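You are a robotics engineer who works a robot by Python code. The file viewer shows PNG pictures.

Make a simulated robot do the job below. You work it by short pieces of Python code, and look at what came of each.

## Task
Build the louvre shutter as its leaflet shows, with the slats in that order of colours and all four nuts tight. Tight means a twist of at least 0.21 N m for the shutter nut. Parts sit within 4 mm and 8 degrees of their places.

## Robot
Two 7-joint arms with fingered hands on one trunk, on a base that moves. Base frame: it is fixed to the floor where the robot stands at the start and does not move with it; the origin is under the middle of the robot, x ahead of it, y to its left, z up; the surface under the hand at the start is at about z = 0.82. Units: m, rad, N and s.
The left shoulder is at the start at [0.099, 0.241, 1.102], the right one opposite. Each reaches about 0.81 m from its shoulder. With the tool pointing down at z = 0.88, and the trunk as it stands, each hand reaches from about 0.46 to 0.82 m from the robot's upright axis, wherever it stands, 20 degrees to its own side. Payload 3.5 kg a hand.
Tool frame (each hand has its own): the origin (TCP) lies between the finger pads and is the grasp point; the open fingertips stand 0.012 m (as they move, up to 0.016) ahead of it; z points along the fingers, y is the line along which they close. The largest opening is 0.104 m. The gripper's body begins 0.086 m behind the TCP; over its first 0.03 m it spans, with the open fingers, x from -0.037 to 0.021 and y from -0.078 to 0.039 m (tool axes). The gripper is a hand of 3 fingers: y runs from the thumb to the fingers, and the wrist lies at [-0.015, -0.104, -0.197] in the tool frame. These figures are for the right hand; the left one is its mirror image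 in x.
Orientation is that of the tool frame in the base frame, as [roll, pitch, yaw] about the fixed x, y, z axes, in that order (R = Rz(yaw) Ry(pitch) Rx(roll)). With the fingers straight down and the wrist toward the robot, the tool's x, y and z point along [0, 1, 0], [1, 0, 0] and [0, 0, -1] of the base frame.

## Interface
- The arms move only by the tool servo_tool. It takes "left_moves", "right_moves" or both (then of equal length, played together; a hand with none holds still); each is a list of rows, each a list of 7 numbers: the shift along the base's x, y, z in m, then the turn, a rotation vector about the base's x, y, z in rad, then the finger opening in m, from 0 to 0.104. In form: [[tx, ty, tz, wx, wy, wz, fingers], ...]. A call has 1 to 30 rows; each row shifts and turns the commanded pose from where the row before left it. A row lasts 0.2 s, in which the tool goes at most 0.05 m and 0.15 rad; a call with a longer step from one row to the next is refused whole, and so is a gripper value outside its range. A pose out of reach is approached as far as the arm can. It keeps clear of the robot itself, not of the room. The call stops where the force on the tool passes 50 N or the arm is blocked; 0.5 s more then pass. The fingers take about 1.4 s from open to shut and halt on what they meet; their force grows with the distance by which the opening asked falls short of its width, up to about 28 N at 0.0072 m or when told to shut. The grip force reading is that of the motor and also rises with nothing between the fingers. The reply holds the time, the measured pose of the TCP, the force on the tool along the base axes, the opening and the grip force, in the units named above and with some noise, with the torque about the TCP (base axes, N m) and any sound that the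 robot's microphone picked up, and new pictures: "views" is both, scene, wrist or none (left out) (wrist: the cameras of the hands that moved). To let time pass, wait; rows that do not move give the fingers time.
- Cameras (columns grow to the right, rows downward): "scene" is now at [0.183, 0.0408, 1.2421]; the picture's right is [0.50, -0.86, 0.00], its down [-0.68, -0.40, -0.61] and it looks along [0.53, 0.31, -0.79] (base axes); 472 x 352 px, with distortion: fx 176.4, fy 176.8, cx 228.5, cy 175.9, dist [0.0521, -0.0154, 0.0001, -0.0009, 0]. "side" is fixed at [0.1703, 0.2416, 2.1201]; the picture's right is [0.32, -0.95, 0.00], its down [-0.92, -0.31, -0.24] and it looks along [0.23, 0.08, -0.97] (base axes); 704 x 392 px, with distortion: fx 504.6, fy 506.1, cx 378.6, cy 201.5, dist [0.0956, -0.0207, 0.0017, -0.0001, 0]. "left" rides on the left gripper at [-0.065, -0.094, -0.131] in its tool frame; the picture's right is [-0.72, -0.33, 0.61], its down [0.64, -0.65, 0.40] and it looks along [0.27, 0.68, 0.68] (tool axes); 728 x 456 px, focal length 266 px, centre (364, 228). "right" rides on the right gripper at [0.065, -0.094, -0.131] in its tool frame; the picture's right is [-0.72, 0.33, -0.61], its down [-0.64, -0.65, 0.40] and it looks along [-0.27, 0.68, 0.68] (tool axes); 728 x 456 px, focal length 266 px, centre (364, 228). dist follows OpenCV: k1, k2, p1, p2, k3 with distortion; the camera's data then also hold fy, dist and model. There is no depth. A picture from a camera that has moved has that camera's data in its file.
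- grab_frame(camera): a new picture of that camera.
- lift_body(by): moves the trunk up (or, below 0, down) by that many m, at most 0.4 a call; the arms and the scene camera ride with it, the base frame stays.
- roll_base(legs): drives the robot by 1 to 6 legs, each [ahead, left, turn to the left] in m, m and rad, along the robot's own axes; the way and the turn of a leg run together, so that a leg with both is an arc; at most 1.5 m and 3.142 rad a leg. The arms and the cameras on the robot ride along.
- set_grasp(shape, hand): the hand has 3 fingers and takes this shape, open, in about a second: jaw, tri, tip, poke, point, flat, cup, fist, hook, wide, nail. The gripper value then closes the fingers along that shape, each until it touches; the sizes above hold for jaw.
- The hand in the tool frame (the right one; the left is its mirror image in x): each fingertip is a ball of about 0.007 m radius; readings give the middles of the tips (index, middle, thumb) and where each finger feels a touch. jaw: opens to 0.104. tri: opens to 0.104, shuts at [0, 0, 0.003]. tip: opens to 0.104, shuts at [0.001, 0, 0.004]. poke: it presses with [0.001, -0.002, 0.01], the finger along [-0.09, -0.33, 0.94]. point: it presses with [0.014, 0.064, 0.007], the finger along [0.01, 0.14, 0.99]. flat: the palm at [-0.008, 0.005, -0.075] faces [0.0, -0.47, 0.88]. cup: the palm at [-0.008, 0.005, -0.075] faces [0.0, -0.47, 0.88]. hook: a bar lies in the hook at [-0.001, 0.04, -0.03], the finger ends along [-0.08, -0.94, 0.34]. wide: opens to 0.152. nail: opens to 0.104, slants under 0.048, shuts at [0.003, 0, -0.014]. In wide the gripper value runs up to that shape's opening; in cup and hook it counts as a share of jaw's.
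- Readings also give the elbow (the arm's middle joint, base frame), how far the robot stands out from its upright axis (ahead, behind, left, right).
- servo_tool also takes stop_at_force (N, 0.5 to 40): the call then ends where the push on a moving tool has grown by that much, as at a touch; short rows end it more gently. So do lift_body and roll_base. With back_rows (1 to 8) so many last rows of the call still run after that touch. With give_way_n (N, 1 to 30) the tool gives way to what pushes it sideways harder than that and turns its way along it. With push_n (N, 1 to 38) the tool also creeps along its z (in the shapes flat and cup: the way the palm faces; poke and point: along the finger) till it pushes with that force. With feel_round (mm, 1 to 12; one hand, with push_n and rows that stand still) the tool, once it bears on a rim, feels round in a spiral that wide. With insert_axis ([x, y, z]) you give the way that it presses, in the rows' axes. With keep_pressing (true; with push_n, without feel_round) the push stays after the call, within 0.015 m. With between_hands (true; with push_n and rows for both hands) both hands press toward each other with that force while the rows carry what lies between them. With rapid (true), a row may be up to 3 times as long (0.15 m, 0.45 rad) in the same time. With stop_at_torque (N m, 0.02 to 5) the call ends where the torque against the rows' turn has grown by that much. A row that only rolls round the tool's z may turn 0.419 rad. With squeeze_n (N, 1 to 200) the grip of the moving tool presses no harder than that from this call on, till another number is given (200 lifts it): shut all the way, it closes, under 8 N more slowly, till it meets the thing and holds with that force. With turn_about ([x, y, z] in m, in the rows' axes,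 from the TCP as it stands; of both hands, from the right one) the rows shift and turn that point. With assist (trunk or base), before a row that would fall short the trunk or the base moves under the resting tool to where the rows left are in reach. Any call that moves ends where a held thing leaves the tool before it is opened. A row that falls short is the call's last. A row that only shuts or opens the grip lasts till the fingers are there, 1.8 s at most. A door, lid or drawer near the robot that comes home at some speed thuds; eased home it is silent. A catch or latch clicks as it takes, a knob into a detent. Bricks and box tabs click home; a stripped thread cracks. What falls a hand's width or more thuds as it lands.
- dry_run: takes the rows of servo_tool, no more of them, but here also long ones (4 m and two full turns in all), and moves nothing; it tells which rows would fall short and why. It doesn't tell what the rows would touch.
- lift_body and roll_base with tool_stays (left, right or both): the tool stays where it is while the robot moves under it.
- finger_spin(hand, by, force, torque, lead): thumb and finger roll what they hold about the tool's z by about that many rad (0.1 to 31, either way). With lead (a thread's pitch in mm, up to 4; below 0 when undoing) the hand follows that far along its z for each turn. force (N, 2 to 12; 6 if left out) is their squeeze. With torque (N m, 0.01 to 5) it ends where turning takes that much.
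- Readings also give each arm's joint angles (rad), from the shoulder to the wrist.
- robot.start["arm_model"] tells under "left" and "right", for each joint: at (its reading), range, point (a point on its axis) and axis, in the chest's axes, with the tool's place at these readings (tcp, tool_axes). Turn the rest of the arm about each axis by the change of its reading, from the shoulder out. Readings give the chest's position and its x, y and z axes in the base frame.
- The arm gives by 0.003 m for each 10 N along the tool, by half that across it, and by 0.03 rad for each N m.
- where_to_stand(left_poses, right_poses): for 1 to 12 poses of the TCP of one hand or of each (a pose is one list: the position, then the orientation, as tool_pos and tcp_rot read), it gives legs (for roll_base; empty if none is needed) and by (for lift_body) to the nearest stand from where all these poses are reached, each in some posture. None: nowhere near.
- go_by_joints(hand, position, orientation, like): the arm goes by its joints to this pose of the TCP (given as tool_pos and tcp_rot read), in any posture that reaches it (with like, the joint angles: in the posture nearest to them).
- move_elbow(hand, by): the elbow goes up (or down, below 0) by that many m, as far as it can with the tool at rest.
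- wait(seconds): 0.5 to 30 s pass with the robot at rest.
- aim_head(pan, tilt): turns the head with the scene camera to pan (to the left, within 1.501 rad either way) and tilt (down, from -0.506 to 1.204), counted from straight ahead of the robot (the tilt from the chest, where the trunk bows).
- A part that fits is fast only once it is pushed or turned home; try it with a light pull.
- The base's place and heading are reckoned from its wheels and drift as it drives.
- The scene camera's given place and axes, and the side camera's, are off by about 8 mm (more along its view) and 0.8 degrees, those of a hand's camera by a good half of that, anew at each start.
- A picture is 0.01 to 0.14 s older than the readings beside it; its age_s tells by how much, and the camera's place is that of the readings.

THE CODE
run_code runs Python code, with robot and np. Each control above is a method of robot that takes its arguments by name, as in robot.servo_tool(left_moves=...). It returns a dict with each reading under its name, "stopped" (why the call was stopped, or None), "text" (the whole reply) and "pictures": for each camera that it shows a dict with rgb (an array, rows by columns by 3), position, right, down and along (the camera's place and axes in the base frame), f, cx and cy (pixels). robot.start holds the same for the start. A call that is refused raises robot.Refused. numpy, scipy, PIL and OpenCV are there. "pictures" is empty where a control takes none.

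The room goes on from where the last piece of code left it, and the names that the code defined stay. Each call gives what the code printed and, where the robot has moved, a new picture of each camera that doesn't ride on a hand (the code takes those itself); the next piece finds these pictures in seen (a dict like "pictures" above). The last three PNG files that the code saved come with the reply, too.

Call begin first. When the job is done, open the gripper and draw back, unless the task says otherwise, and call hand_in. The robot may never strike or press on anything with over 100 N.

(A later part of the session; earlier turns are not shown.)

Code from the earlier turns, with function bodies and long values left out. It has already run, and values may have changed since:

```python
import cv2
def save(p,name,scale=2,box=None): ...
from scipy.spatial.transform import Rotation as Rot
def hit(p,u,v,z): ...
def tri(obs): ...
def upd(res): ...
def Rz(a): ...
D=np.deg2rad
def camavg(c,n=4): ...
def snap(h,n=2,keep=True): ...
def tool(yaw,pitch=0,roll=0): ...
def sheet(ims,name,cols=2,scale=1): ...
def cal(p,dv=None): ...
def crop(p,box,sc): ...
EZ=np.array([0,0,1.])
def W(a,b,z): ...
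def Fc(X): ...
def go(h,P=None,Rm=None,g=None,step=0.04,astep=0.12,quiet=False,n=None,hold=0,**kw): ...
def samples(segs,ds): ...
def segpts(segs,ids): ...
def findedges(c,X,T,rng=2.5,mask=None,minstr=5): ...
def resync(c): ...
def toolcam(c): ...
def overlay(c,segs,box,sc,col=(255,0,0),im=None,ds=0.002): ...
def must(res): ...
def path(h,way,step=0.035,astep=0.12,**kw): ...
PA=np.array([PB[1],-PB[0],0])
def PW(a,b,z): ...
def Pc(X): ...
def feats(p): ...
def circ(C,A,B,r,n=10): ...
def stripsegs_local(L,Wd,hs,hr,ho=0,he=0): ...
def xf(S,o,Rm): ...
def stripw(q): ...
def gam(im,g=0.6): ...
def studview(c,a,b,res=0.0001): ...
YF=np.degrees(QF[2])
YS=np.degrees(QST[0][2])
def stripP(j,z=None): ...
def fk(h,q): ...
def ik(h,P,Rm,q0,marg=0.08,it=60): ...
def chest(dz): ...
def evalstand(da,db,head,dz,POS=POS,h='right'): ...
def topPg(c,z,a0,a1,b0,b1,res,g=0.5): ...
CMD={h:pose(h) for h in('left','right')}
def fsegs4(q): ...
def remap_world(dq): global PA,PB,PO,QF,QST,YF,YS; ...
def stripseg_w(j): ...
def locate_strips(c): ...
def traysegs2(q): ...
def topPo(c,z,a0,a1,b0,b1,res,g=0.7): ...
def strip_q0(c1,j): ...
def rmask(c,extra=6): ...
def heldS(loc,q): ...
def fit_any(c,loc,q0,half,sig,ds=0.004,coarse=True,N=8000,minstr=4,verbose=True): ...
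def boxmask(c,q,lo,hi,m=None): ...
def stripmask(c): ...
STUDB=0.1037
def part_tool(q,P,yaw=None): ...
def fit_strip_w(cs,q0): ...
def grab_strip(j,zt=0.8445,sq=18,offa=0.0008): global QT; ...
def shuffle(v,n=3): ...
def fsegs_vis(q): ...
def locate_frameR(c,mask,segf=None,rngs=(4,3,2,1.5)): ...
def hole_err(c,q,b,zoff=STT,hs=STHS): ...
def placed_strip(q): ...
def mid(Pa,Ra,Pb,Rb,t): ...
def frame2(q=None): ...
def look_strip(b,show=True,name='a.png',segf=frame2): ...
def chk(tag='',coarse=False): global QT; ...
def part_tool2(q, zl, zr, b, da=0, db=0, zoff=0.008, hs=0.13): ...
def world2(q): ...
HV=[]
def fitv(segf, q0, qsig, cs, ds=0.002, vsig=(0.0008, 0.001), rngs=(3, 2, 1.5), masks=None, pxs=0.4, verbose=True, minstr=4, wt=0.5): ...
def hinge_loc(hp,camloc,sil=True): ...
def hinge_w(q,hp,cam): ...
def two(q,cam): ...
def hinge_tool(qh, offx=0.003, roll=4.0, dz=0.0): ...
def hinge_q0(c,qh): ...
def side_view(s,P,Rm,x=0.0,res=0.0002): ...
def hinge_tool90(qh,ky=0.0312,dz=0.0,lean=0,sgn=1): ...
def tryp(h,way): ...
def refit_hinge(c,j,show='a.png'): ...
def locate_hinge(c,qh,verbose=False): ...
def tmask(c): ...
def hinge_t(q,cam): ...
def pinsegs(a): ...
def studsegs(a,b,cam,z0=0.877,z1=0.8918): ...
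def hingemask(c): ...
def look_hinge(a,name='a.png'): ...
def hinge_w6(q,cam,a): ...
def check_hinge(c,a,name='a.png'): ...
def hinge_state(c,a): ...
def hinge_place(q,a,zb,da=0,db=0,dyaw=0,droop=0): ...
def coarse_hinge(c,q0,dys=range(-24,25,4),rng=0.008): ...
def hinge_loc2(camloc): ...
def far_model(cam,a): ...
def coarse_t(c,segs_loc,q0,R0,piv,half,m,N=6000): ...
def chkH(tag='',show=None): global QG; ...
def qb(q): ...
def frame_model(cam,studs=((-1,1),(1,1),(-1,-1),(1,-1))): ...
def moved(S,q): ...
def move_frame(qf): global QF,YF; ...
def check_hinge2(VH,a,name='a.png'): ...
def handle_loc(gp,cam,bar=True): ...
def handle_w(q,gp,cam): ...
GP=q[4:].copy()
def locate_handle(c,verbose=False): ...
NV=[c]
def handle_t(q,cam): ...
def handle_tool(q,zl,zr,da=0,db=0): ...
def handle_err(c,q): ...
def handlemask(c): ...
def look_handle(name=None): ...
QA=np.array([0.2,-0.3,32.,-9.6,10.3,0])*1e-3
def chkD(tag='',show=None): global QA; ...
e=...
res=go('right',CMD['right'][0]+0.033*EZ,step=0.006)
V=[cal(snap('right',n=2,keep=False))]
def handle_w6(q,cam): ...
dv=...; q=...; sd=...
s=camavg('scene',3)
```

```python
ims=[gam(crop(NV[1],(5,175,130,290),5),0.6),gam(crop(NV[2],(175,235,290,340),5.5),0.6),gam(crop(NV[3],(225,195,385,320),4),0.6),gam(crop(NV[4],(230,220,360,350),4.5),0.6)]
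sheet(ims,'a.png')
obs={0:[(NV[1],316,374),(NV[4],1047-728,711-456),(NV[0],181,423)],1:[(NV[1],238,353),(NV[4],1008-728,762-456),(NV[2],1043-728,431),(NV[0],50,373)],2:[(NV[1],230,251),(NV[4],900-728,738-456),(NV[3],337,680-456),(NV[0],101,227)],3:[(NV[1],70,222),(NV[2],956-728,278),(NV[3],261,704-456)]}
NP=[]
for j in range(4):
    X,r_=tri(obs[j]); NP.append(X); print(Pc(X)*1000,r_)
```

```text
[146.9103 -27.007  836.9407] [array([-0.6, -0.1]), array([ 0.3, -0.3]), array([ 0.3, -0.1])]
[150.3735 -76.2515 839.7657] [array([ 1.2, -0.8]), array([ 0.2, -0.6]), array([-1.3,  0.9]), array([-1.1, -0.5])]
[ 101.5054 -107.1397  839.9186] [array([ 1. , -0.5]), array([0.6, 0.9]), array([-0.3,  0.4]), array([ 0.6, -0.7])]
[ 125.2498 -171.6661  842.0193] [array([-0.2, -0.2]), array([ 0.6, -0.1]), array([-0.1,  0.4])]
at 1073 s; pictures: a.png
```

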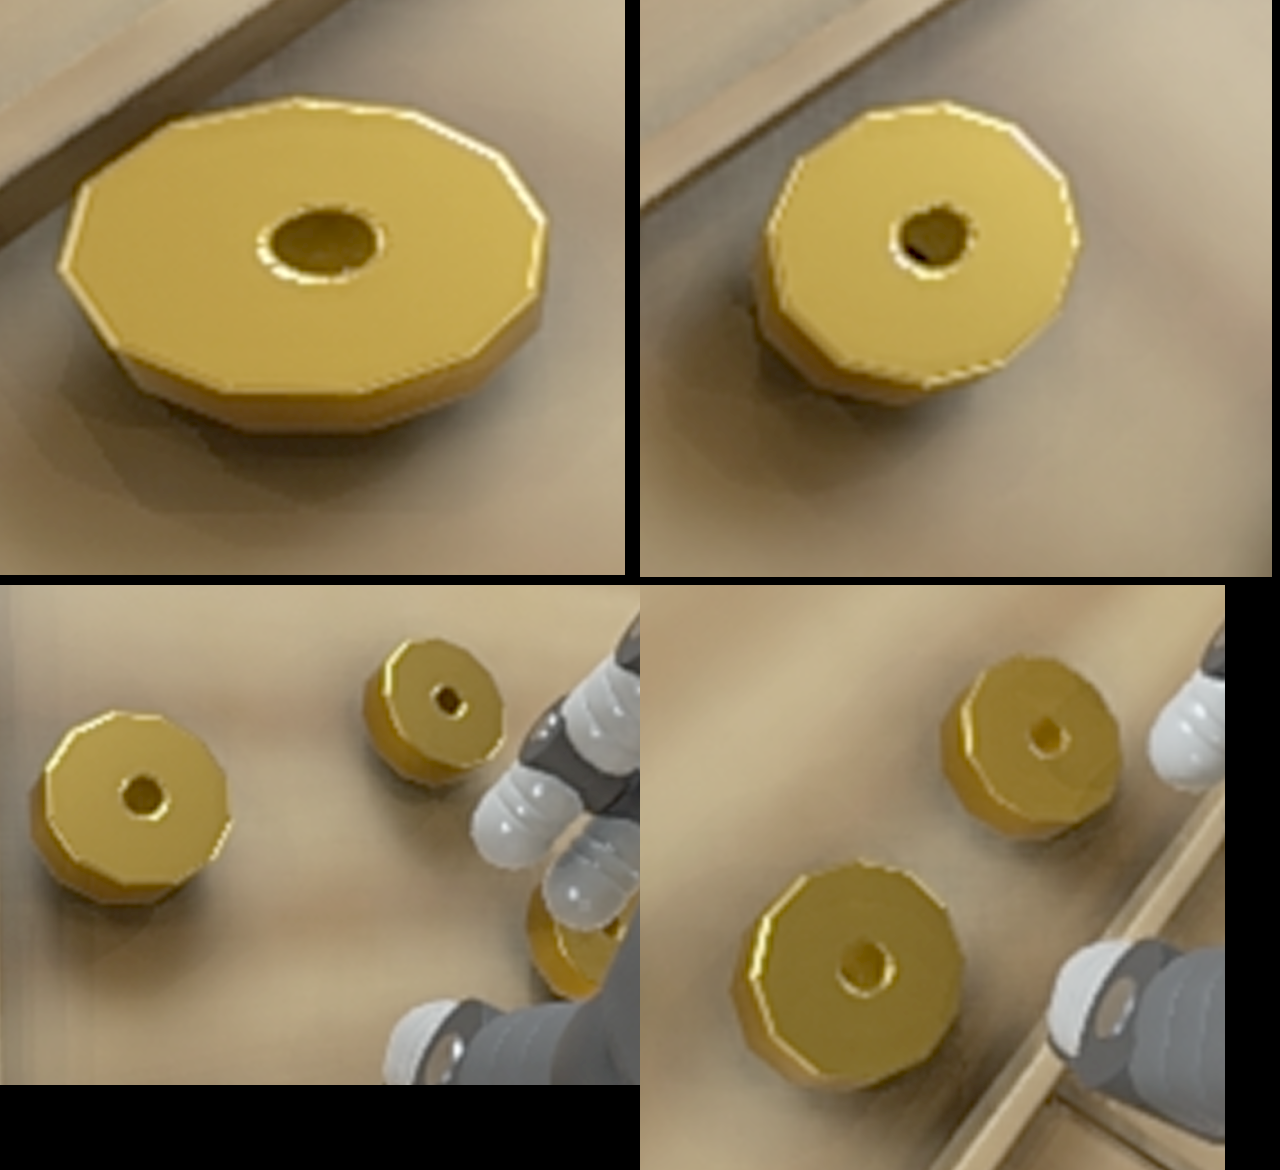

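```python
def nut_loc(np_,cam,ph=0.0,bottom=True):
    R,h,rh=np_; V_=lambda *a:np.array(a,float); S=[]
    for k in range(12):
        a0,a1=ph+k*np.pi/6,ph+(k+1)*np.pi/6; am=(a0+a1)/2; n=V_(np.cos(am),np.sin(am),0)
        A,B=R*V_(np.cos(a0),np.sin(a0),0),R*V_(np.cos(a1),np.sin(a1),0); A,B=A*0.88+B*0.12,B*0.88+A*0.12
        vis=(cam@n)>R*0.966
        S.append((A-h*EZ*vis,B-h*EZ*vis))
    S+=circ(V_(0,0,0),V_(1,0,0),V_(0,1,0),rh,8)
    return S
def nut_w(q,np_,cam): 
    o=np.array(q[:3]); return [(o+a,o+b) for a,b in nut_loc(np_,cam-o,q[3])]
NPAR=np.array([0.0155,0.012,0.0033])
Vs=NV[:]+[HV[4]]
def best_phase(o,Vs):
    best=None
    for ph in np.arange(0,30,2.5):
        sc=0
        for c in Vs:
            S=nut_w(np.r_[o,D(ph)],NPAR,c['position'])[:12]; X,T=segpts(S,samples(S,0.002)); ob=findedges(c,X,T,1.0,tmask(c),6); sc+=(ob[0]*np.minimum(ob[3],40)).sum()
        if best is None or sc>best[0]: best=(sc,ph)
    return D(best[1])
N0=[np.r_[NP[j][:2],0.8405] for j in range(4)]
N0[0][:2]+=0.0005*PA[:2]
ph=[best_phase(N0[j],Vs) for j in range(4)]; print(np.degrees(ph))
def allnuts(q,cam): return sum([nut_w([q[3*j],q[3*j+1],q[12],q[3*j+2]],q[13:16],cam) for j in range(4)],[])
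q0=np.r_[np.concatenate([np.r_[N0[j][:2],ph[j]] for j in range(4)]),0.8405,NPAR]
q,sd,cs3,dv=fitv(allnuts,q0,[.002,.002,.15]*4+[.002,.001,.003,.001],Vs,ds=0.002,rngs=(4,3,2,1.5),masks=[tmask(c) for c in Vs])
QN=[np.array([q[3*j],q[3*j+1],q[12],q[3*j+2]]) for j in range(4)]; NPAR=q[13:].copy()
for j in range(4): print(Pc(QN[j][:3])*1000,np.degrees(QN[j][3]))
print(NPAR*1000,(sd*1000).round(2)); print((dv*1000).round(1))
sheet([overlay(cs3[1],allnuts(q,cs3[1]['position']),(0,170,360,420),2,im=gam(crop(cs3[1],(0,170,360,420),2),0.6),ds=0.0015),overlay(cs3[4],allnuts(q,cs3[4]['position']),(0,200,360,450),2,im=gam(crop(cs3[4],(0,200,360,450),2),0.6),ds=0.0015),overlay(cs3[3],allnuts(q,cs3[3]['position']),(220,190,400,315),4,im=gam(crop(cs3[3],(220,190,400,315),4),0.6),ds=0.0015)],'a.png')
```

```text
[27.5 20.   7.5 15. ]
n [131, 200, 132, 111, 163, 148] med [0.39, 0.34, 0.28, 0.27, 0.33, 0.37]
[147.0434 -27.4501 840.0827] 40.318509300605925
[150.3402 -76.0175 840.0827] 31.205395398968122
[ 101.8585 -106.966   840.0827] 11.754346767926368
[ 124.6894 -171.2356  840.0827] 20.704645129872127
[14.8817 10.4195  3.3306] [ 0.59  0.35 31.2   0.42  0.33 22.52  0.33  0.42 27.05  0.37  0.34 31.97  0.82  0.08  0.21  0.03]
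[[-0.4  0.  -0.2  0.1 -0.   0.2]
 [ 0.6  0.6  0.1  0.  -0.3 -0.2]
 [ 0.5  0.   0.2  0.1 -0.1 -0.1]
 [-0.  -0.7 -0.1  0.1 -0.   0.1]
 [ 0.2 -0.2  0.2  0.1  0.1 -0.2]
 [-0.9  0.2 -0.1  0.  -0.1  0.2]]
at 1073 s; pictures: a.png
```

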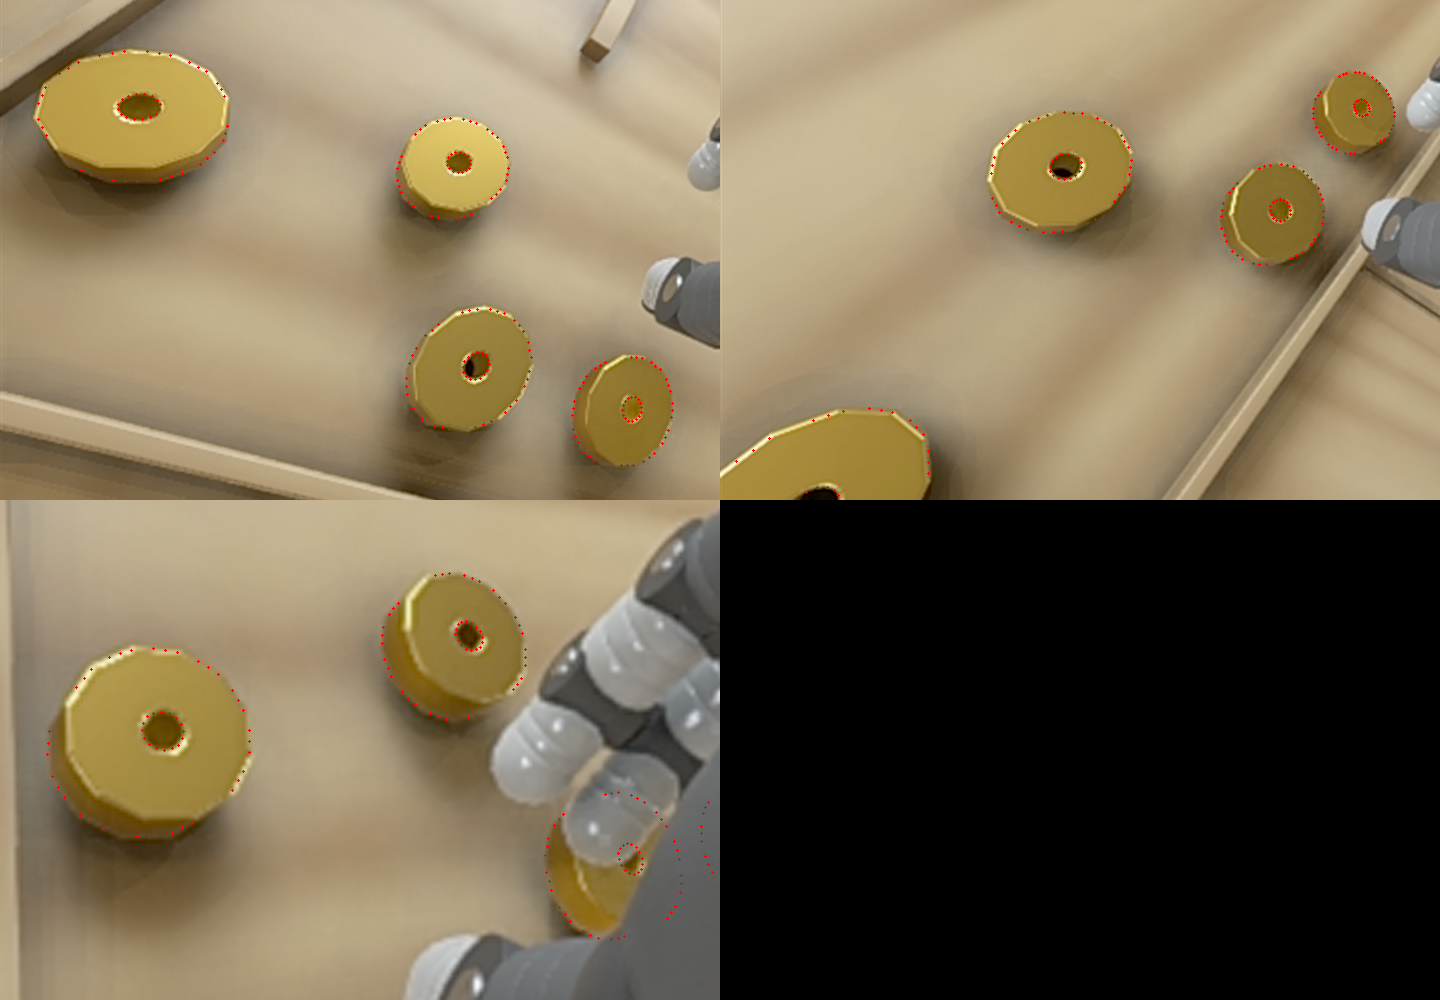

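```python
path('right',[(PW(0.12,-0.09,0.90),tool(YS+40))],step=0.02)
for shape in('tri','jaw'):
    r=upd(robot.set_grasp(shape=shape,hand='right'))
    for g in(0.036,0.024):
        r=go('right',g=g,hold=3,quiet=True); print(shape,g,r['right_fingertips'])
for nm,(a,b) in dict(FR=(0.13,STUDB),FL=(-0.13,STUDB),NR=(0.13,-STUDB),NL=(-0.13,-STUDB)).items():
    out=[]
    for y in(-30,0,20,40,55,70,85,100,120,140):
        Rm=tool(YF+y); ok=tryp('right',[(W(0.2,0,0.95),tool(YF+60)),(W(a,b,0.935),Rm),(W(a,b,0.888),Rm)])[0]; out.append((y,ok))
    print(nm,[y for y,ok in out if ok])
print(r['trunk travel left (down, up)'],r['robot x, y, heading'],r['stands out'])
```

```text
tri 0.036 [[0.0097, 0.0252, 0.0038], [-0.0092, 0.0251, 0.0045], [-0.0007, -0.026, 0.003]]
tri 0.024 [[0.0095, 0.0195, 0.0043], [-0.0095, 0.0193, 0.0039], [-0.0001, -0.0201, 0.0025]]
jaw 0.036 [[0.0065, 0.0253, 0.0038], [-0.0112, 0.0252, 0.0046], [0.0003, -0.0259, 0.0019]]
jaw 0.024 [[0.0062, 0.0191, 0.0035], [-0.011, 0.0194, 0.0032], [-0.0002, -0.0196, 0.0032]]
FR [-30, 0, 20, 40, 55, 70, 85, 100, 120, 140]
FL [0, 20, 40, 55, 70, 85, 100]
NR [-30, 70, 85, 100, 120, 140]
NL [-30, 0, 20, 40, 55, 70, 85, 100, 120, 140]
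[-0.136, 0.619] [-0.0315, 0.0746, 0.4] [0.503, 0.24, 0.702, 0.61]
at 1084 s; pictures: scene, side
```

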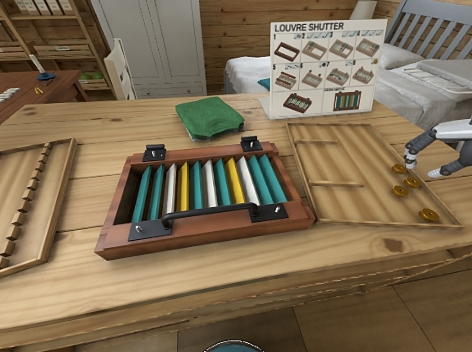

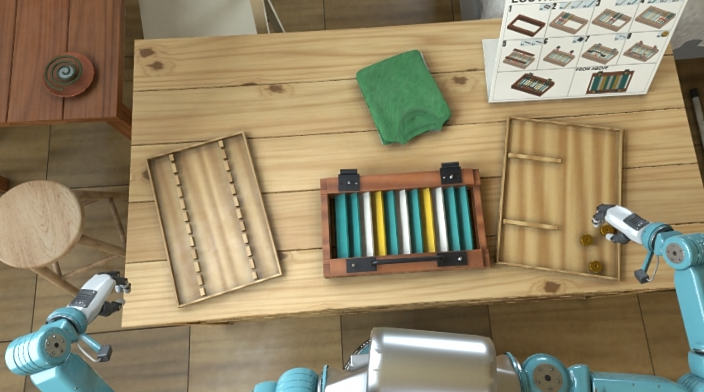

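```python
r=upd(robot.set_grasp(shape='tip',hand='right')); r=go('right',g=0.036,hold=3,quiet=True)
def locate_nut(c,js,verbose=False):
    q,sd,cs,dv=fitv(lambda q,cam:sum([nut_w(QN[j],NPAR,cam) for j in js],[]),[0],[1],[c],ds=0.0015,vsig=(0.0012,0.0012),rngs=(4,3,2,1.5),verbose=verbose,masks=[tmask(c)]); return cs[0],dv[0]
def nut_tool(j,yaw,zc=0.8358):
    Rm=tool(yaw); return np.r_[QN[j][:2],zc]-Rm@np.array([0.0,0.0,0.0035]),Rm
def approach_nut(j,yaw,js,zc=0.8358):
    P,Rm=nut_tool(j,yaw,zc)
    path('right',[(P+0.03*EZ,Rm)],step=0.015,astep=0.1)
    c,dv=locate_nut(cal(snap('right',keep=False)),js,True); print((dv*1000).round(1),resync(c))
    res=go('right',P+0.012*EZ,Rm,step=0.004,stop_at_force=2,quiet=True)
    c,dv=locate_nut(cal(snap('right',keep=False)),js,True); print((dv*1000).round(1),resync(c))
    res=go('right',P,Rm,step=0.002,stop_at_force=2)
    c,dv=locate_nut(cal(snap('right',keep=False)),js,True); print((dv*1000).round(1),resync(c),'nut in tool',(c['R'].T@(QN[j][:3]-c['tcp'])*1000).round(1),c['state']['right_mean force'],c['state'].get('right_touch'))
    box=(280,210,430,360); save(overlay(c,nut_w(QN[j],NPAR,c['position']),box,6,im=gam(crop(c,box,6),0.6),ds=0.001),'a.png',1)
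    return c
print(np.degrees([q[3] for q in QN]), YS)
c=approach_nut(2,YS+45,[0,1,2,3])
```

```text
[40.3185 31.2054 11.7543 20.7046] 11.345983655048556
n [108] med [0.37]
[-0.6  0.  -0.1  0.1  0.1 -0.5] (array([-0.3,  2.1, -0.9]), array([-8.2,  0.1, -0.9]))
n [107] med [0.33]
[-0.3 -0.3 -0.6  0.1  0.1 -0.6] (array([ 1.3, -0.3,  0. ]), array([ 1.6, -0. ,  0.5]))
right t 1092.3 pos [ 0.5431 -0.187   0.8401] err mm [-2.9  0.8  0.8] mrad [0. 1. 3.] F [0.5, -0.2, -0.4] w 0.0364 gf 0.1 | stop: None 
n [97] med [0.43]
[ 0.8 -0.4  0.6 -0.1 -0.1 -0.9] (array([-1.2,  0.4,  1.4]), array([0.3, 0. , 1.6])) nut in tool [-1.2  0.4  0.6] [-0.25, -0.11, -0.31] None
at 1093 s; pictures: scene, side, a.png
```

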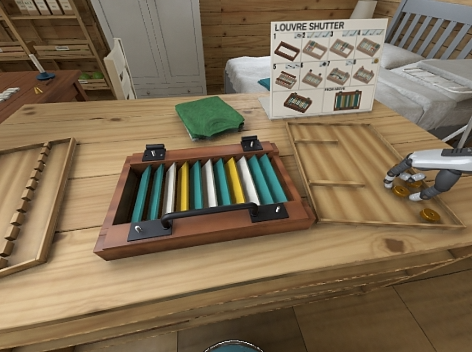

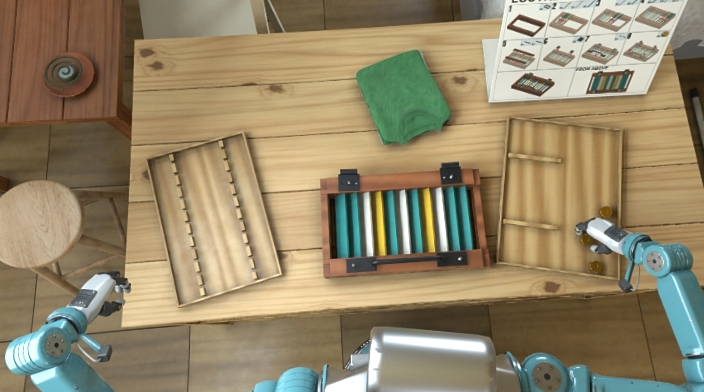

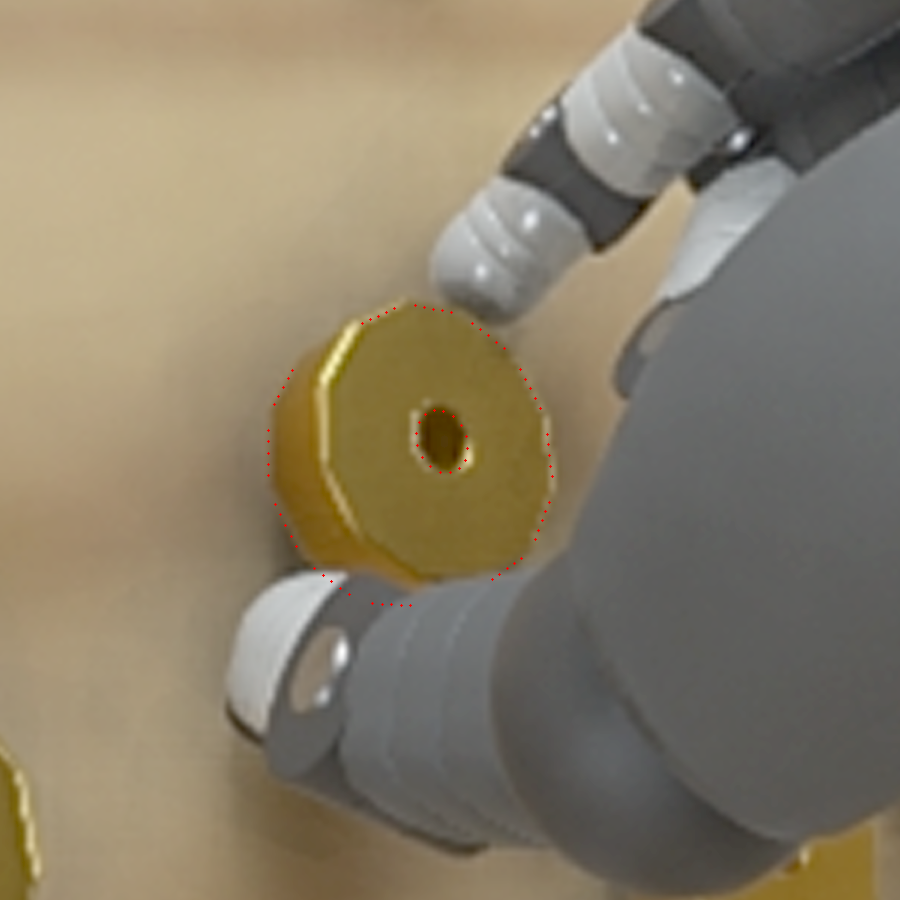

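```python
RN0=np.array([[-1,0,0],[0,1,0],[0,0,-1.]])
def nut_t(q,cam):
    o=np.array(q[:3]); Rm=Rot.from_rotvec([q[3],q[4],0]).as_matrix()@RN0
    return xf(nut_loc(NPAR,Rm.T@(cam-o),q[5]),o,Rm)
def chkN(tag='',show=None,c=None):
    global QU
    if c is None: c=cal(snap('right',n=2,keep=False))
    ct=toolcam(c); m=tmask(c)
    def score(q):
        S=nut_t(q,ct['position']); X,T=segpts(S,samples(S,0.001)); o=findedges(ct,X,T,1.0,m,6); return (o[0]*np.minimum(o[3],30)).sum()
    cands=[]
    for dph in(0,D(10),D(20)):
        q0=QU.copy(); q0[5]+=dph
        q,sd,_,_=fitv(nut_t,q0,[.0015,.0006,.0015,.04,.06,.1],[ct],ds=0.001,vsig=(1e-6,1e-6),rngs=(3,2,1.5),masks=[m],verbose=False); cands.append((score(q),q))
    sc,QU=max(cands,key=lambda t:t[0]); QU[5]%=np.pi/6
    s=c['state']; print(tag,s['t'],(QU*1000).round(1),int(sc),s['right_gripper_width'],s['right_finger_force'],s['right_mean force'],s.get('right_touch'))
    if show:
        box=(280,210,430,360); save(overlay(ct,nut_t(QU,ct['position']),box,6,im=gam(crop(c,box,6),0.6),ds=0.001),show,1)
    return c
P,Rm=nut_tool(2,YS+45,0.8352)
res=go('right',P,Rm,step=0.001,stop_at_force=2)
c,dv=locate_nut(cal(snap('right',keep=False)),[0,1,2,3]); resync(c); o=c['R'].T@(QN[2][:3]-c['tcp']); print(o*1000,c['state']['right_mean force'],c['state'].get('right_touch'))
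QU=np.r_[o,0,0,0]
res=must(go('right',g=0.0,hold=4,squeeze_n=14)); print(res['right_fingertips'])
c=chkN('grip','b.png')
res=go('right',CMD['right'][0]+0.008*EZ,step=0.002)
for i in range(3): c=chkN('up','a.png')
```

```text
right t 1093.7 pos [ 0.5461 -0.189   0.8381] err mm [ 0.1 -1.2 -0.6] mrad [2. 1. 4.] F [-0.1, -0.5, -0.7] w 0.0364 gf 0.1 | stop: None 
[ 0.3348  0.3974 -1.3778] [0.03, 0.08, -0.13] None
right t 1096.2 pos [ 0.5461 -0.1889  0.8381] err mm [ 0.1 -0.6 -0.6] mrad [1. 1. 1.] F [0.02, -0.03, 0.02] w 0.0264 gf 5.9 | stop: None 
[[0.0006, 0.0213, 0.0037], [-0.0093, -0.0025, -0.0577], [0.0001, -0.0189, 0.0025]]
grip 1096.7 [  1.5   1.1  -2.1  17.1  36.  293.5] 1018 0.0267 6.2 [-0.33, -0.03, 0.1] [[0.0013, 0.0158, 0.0041], None, [0.0014, -0.0137, 0.0024]]
right t 1098.0 pos [ 0.5476 -0.1894  0.8456] err mm [ 1.6 -1.1 -1.1] mrad [1. 1. 1.] F [-0.6, 0.8, -0.4] w 0.0267 gf 6.4 | stop: None 
up 1098.5 [  1.4   1.5  -1.8  14.6  45.5 239.7] 992 0.0267 5.9 [0.35, -0.21, -0.64] [[0.0016, 0.0161, 0.0047], None, [0.0026, -0.0138, 0.0032]]
up 1099.0 [  0.7   1.9  -1.6  19.   11.9 156.6] 962 0.0267 6.5 [-0.3, 0.25, -0.4] [[0.0011, 0.0155, 0.0045], None, [0.0006, -0.0138, 0.0033]]
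up 1099.5 [  0.5   2.3  -1.1  12.6  12.5 288.4] 980 0.0267 6.0 [0.27, -0.5, -0.61] [[0.0011, 0.0161, 0.0043], None, [0.0011, -0.0138, 0.0026]]
at 1100 s; pictures: scene, side, b.png, a.png
```

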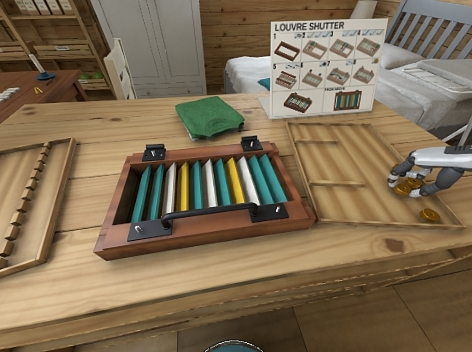

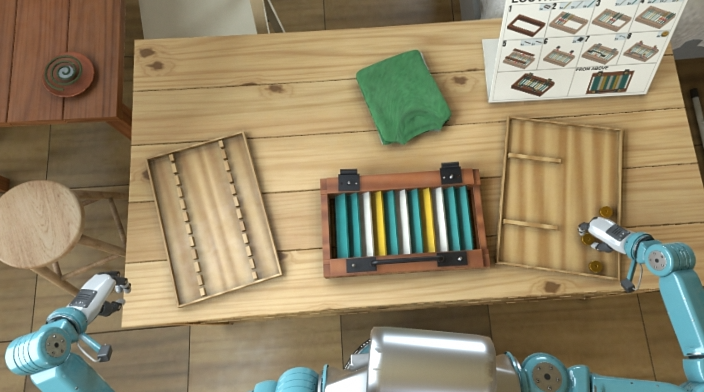

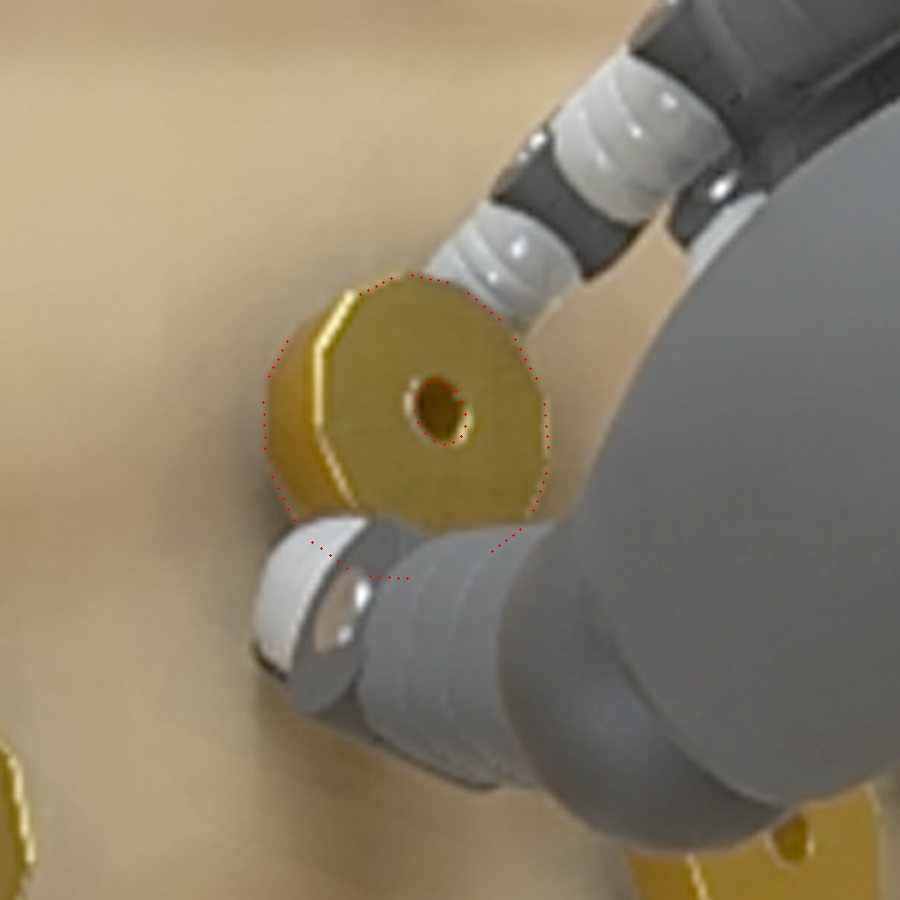

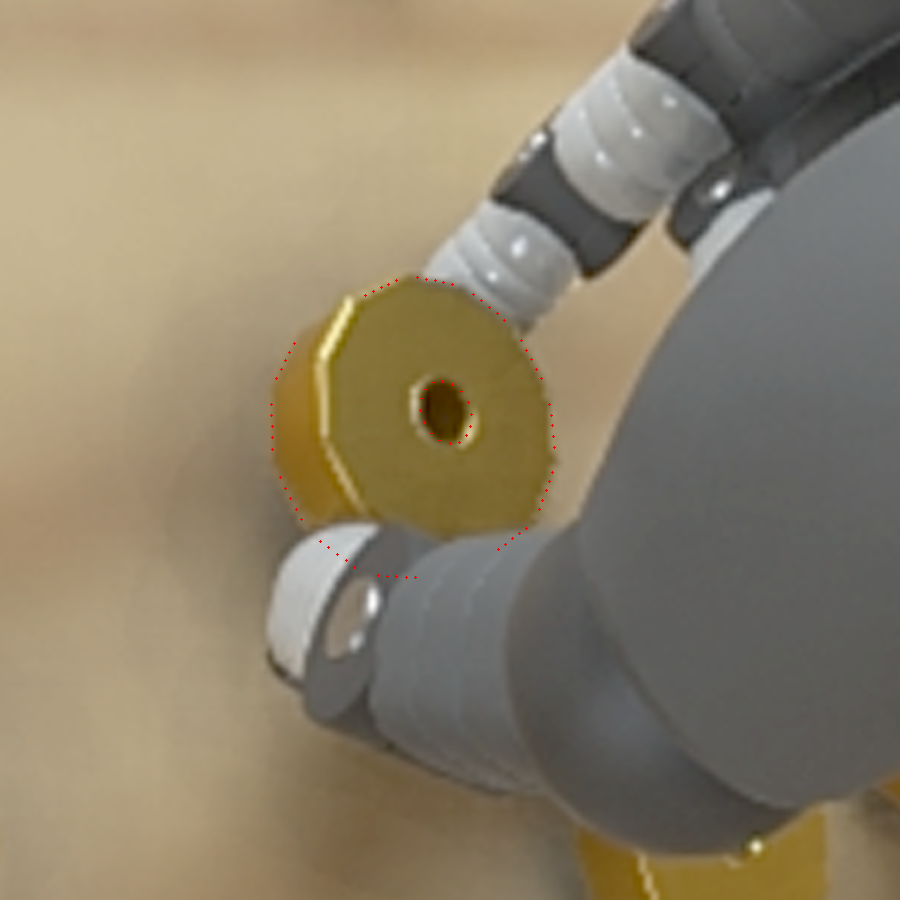

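```python
TY=[]
def chkN(tag='',show=None,c=None):
    global QU
    if c is None: c=cal(snap('right',n=2,keep=False))
    ct=toolcam(c); m=tmask(c); s=c['state']; t=s.get('right_touch')
    if t and t[0] and t[2]: TY.append((t[0][1]+t[2][1])/2)
    def score(q):
        S=nut_t(q,ct['position']); X,T=segpts(S,samples(S,0.001)); o=findedges(ct,X,T,1.0,m,6); return (o[0]*np.minimum(o[3],30)).sum()
    cands=[]
    for dph in(0,D(10),D(20)):
        q0=QU.copy(); q0[5]+=dph; q0[3:5]*=0.5
        if TY: q0[1]=np.mean(TY[-3:])
        q,sd,_,_=fitv(nut_t,q0,[.0015,.0002,.0015,.03,.06,.1],[ct],ds=0.001,vsig=(1e-6,1e-6),rngs=(3,2,1.5),masks=[m],verbose=False); cands.append((score(q),q))
    sc,QU=max(cands,key=lambda t:t[0]); QU[5]%=np.pi/6
    print(tag,s['t'],(QU*1000).round(1),int(sc),s['right_gripper_width'],s['right_finger_force'],s['right_mean force'],t)
    if show:
        box=(280,210,430,360); save(overlay(ct,nut_t(QU,ct['position']),box,6,im=gam(crop(c,box,6),0.6),ds=0.001),show,1)
    return c
res=must(go('right',g=0.0,hold=4,squeeze_n=20)); c=chkN('sq20')
P0=CMD['right'][0]+0.008*EZ
res=go('right',P0,step=0.004)
for i in range(2):
    go('right',P0-0.03*PA,step=0.008,quiet=True); c=chkN('L')
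    go('right',P0,step=0.008,quiet=True); c=chkN('R','a.png')
```

```text
right t 1100.6 pos [ 0.5477 -0.1894  0.8456] err mm [ 1.7 -1.1 -1.1] mrad [1. 1. 1.] F [-0.09, -0.22, -0.53] w 0.0274 gf 8.4 | stop: None 
sq20 1101.1 [  2.2   1.   -2.9  18.   15.2 225.7] 918 0.0274 8.5 [-0.19, -0.14, -0.9] [[0.0015, 0.0163, 0.0027], None, [0.0018, -0.0145, 0.0032]]
right t 1102.1 pos [ 0.5476 -0.1891  0.8546] err mm [ 1.6 -0.8 -0.1] mrad [1. 1. 1.] F [0.3, -0.2, -1.4] w 0.0277 gf 8.9 | stop: None 
L 1104.0 [  1.3   0.9  -4.5  10.4  -7.9 213.7] 78 0.005 0.1 [-0.15, 0.08, -0.23] None
right t 1104.7 pos [ 0.5418 -0.1589  0.8546] err mm [-4.2 29.4 -0.1] mrad [ 0. -1.  1.] F [-0.6, 0.0, -0.4] w 0.0 gf 20.4 | stop: stopped in row 1 (right hand): the held thing left the tool; the commanded pose is now the measured one 
R 1105.2 [  1.2   0.9  -5.5   3.8  -1.2 199.3] 30 0.0 19.8 [0.13, -0.07, 0.01] None
L 1106.4 [  1.5   0.9  -5.    2.2   8.1 371.7] 8 0.0 20.3 [0.39, 0.1, -0.02] None
R 1108.1 [ 1.5  0.9 -5.   1.1  4.  22.6] 30 0.0 19.8 [-0.03, 0.11, 0.31] None
at 1108 s; pictures: scene, side, a.png
```

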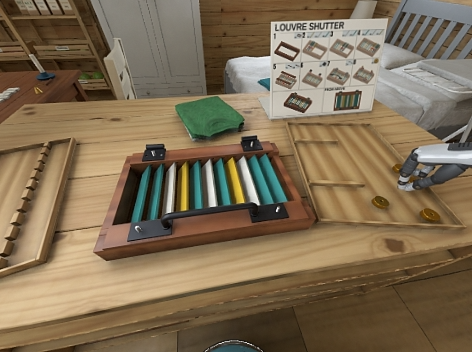

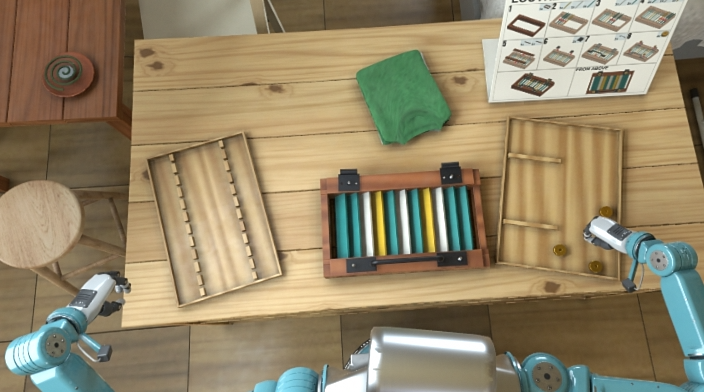

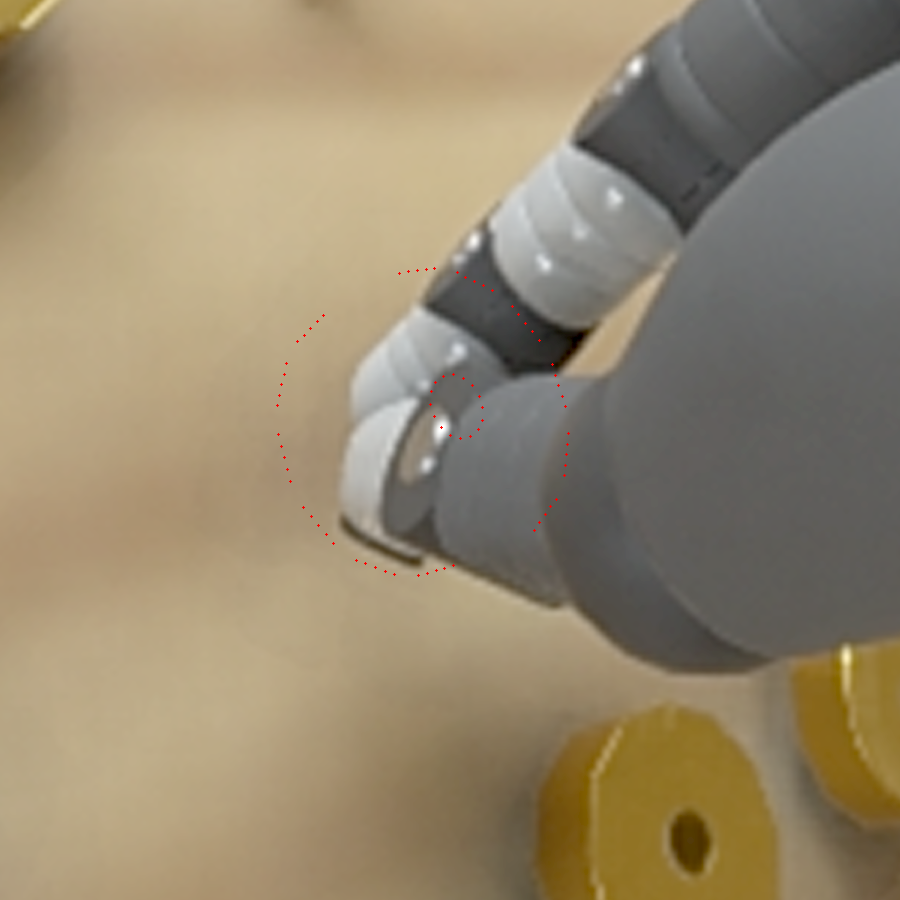

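```python
go('right',CMD['right'][0]+0.03*EZ,step=0.01,quiet=True,squeeze_n=200)
r=upd(robot.set_grasp(shape='tri',hand='right')); r=go('right',g=0.036,hold=3,quiet=True)
path('right',[(PW(0.07,-0.11,0.875),tool(YS+45))],step=0.015)
c=cal(snap('right',n=2,keep=False))
def find_nuts(c,z=0.84):
    im=c['rgb'].astype(int); hsv=cv2.cvtColor(c['rgb'],cv2.COLOR_RGB2HSV)
    m=((hsv[...,1]>150)&(hsv[...,0]>15)&(hsv[...,0]<32)).astype(np.uint8); m=cv2.morphologyEx(m,cv2.MORPH_CLOSE,np.ones((5,5),np.uint8))
    n,lab,st,cen=cv2.connectedComponentsWithStats(m); out=[]
    for k in range(1,n):
        if st[k,4]>300: out.append((hit(c,cen[k][0],cen[k][1],z-0.004),st[k,4]))
    return out
for X,a in find_nuts(c): print(Pc(X)*1000,a)
save(gam(crop(c,(0,0,728,456),1.6),0.7),'a.png',1)
```

```text
[-936.0553  928.6691  836.    ] 1206
[-112.7916 -112.1521  836.    ] 6382
[  42.2235 -143.7565  836.    ] 2132
[  50.7387 -247.5326  836.    ] 1360
[185.0376  22.6773 836.    ] 500
[151.2263 -32.2676 836.    ] 1442
[154.4725 -79.0798 836.    ] 2161
[ 124.3981 -171.4861  836.    ] 3503
at 1114 s; pictures: scene, side, a.png
```

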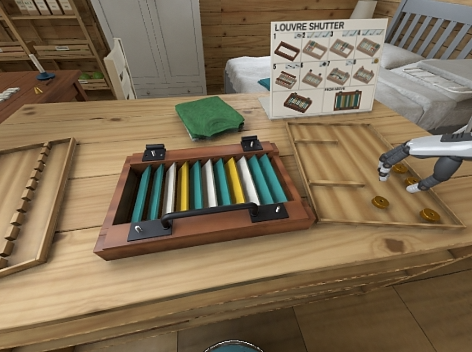

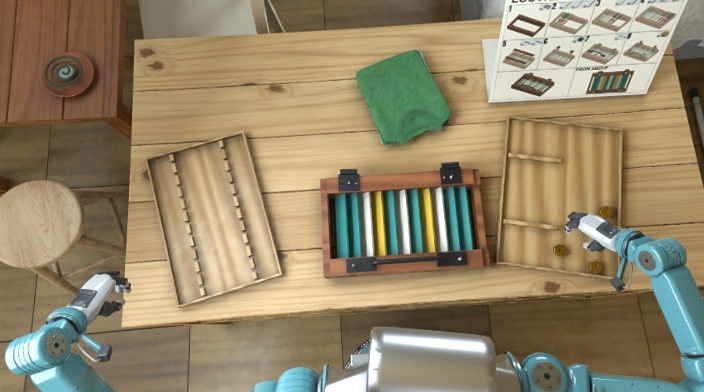

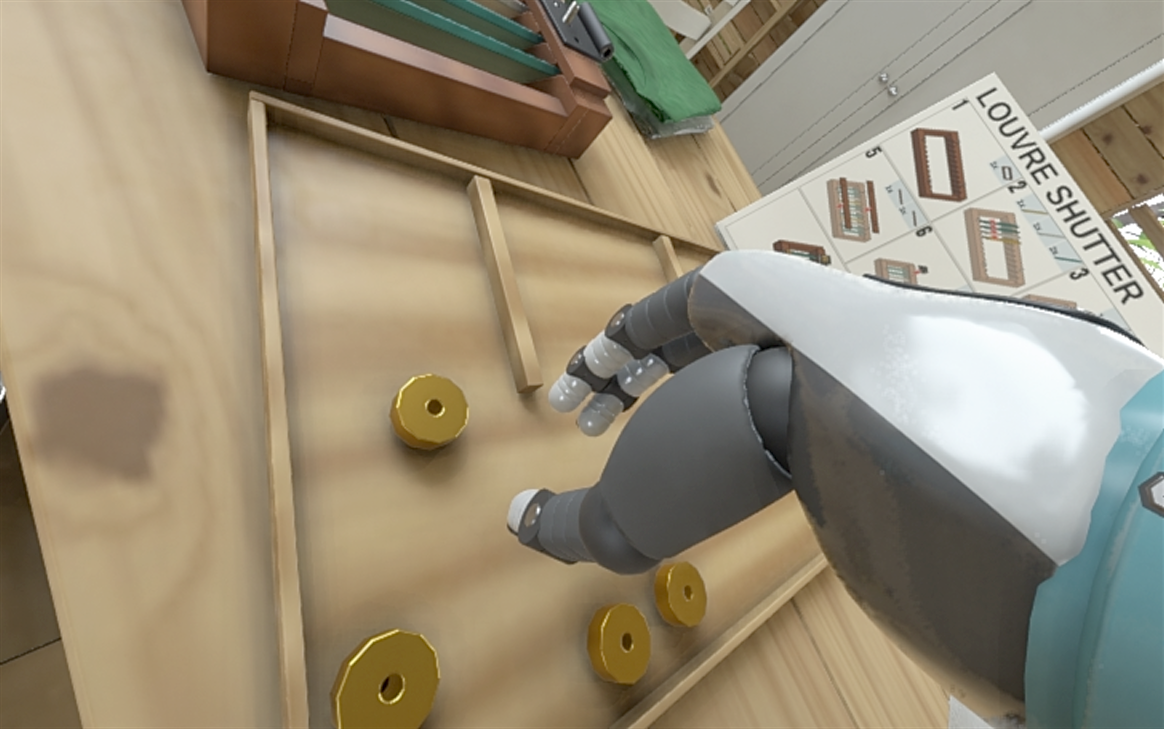

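```python
def refit_nut(c,j,X0,others):
    o=np.r_[X0[:2],QN[j][2]]; best=None
    for ph in(0,10,20):
        q,sd,cs,dv=fitv(lambda q,cam:nut_w([q[0],q[1],o[2],q[2]],NPAR,cam)+sum([nut_w(QN[k],NPAR,cam) for k in others],[]),[o[0],o[1],D(ph)],[.003,.003,.15],[c],ds=0.0015,vsig=(0.0006,0.001),rngs=(5,3,2,1.5),masks=[tmask(c)],verbose=False)
        qq=np.array([q[0],q[1],o[2],q[2]]); S=nut_w(qq,NPAR,c['position']); X,T=segpts(S,samples(S,0.001)); ob=findedges(cs[0],X,T,0.8,tmask(c),6); sc=(ob[0]*np.minimum(ob[3],30)).sum()
        if best is None or sc>best[0]: best=(sc,qq)
    QN[j]=best[1]; print(Pc(QN[j][:3])*1000,np.degrees(QN[j][3]))
refit_nut(c,2,PW(0.0422,-0.1437,0.84),[0,1,3])
def nut_tool(j,yaw,zc=0.8352,oy=0.0011):
    Rm=tool(yaw); return np.r_[QN[j][:2],zc]-Rm@np.array([0.0,oy,0.0035]),Rm
def approach_nut(j,yaw,js,zc=0.8352):
    P,Rm=nut_tool(j,yaw,zc)
    path('right',[(P+0.03*EZ,Rm)],step=0.015,astep=0.1)
    c,dv=locate_nut(cal(snap('right',keep=False)),js); resync(c)
    res=go('right',P+0.013*EZ,Rm,step=0.004,stop_at_force=2,quiet=True)
    c,dv=locate_nut(cal(snap('right',keep=False)),js); resync(c)
    res=go('right',P+0.002*EZ,Rm,step=0.002,stop_at_force=2,quiet=True)
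    c,dv=locate_nut(cal(snap('right',keep=False)),js); resync(c)
    res=go('right',P,Rm,step=0.001,stop_at_force=2)
    c,dv=locate_nut(cal(snap('right',keep=False)),js,True); o=c['R'].T@(QN[j][:3]-c['tcp']); print((dv*1000).round(1),resync(c),'nut in tool',(o*1000).round(1),c['state']['right_mean force'],c['state'].get('right_touch'))
    box=(280,210,430,360); save(overlay(c,nut_w(QN[j],NPAR,c['position']),box,6,im=gam(crop(c,box,6),0.6),ds=0.001),'b.png',1)
    return c,o
c,o=approach_nut(2,YS+90,[0,1,2,3])
```

```text
[  36.9152 -141.9633  840.0827] 5.077989657713846
right t 1120.9 pos [ 0.5002 -0.1317  0.84  ] err mm [1.2 0.4 1.3] mrad [ 2. -6.  3.] F [-0.9, -0.3, 0.4] w 0.034 gf 0.1 | stop: None 
n [65] med [0.33]
[-0.1  0.5 -0.7 -0.1  0.  -0.4] (array([-0.4,  0.2, -0.2]), array([ 1.4, -7.6,  0.2])) nut in tool [-0.4  0.8 -1.6] [0.26, -0.07, 0.41] None
at 1121 s; pictures: scene, side, b.png
```

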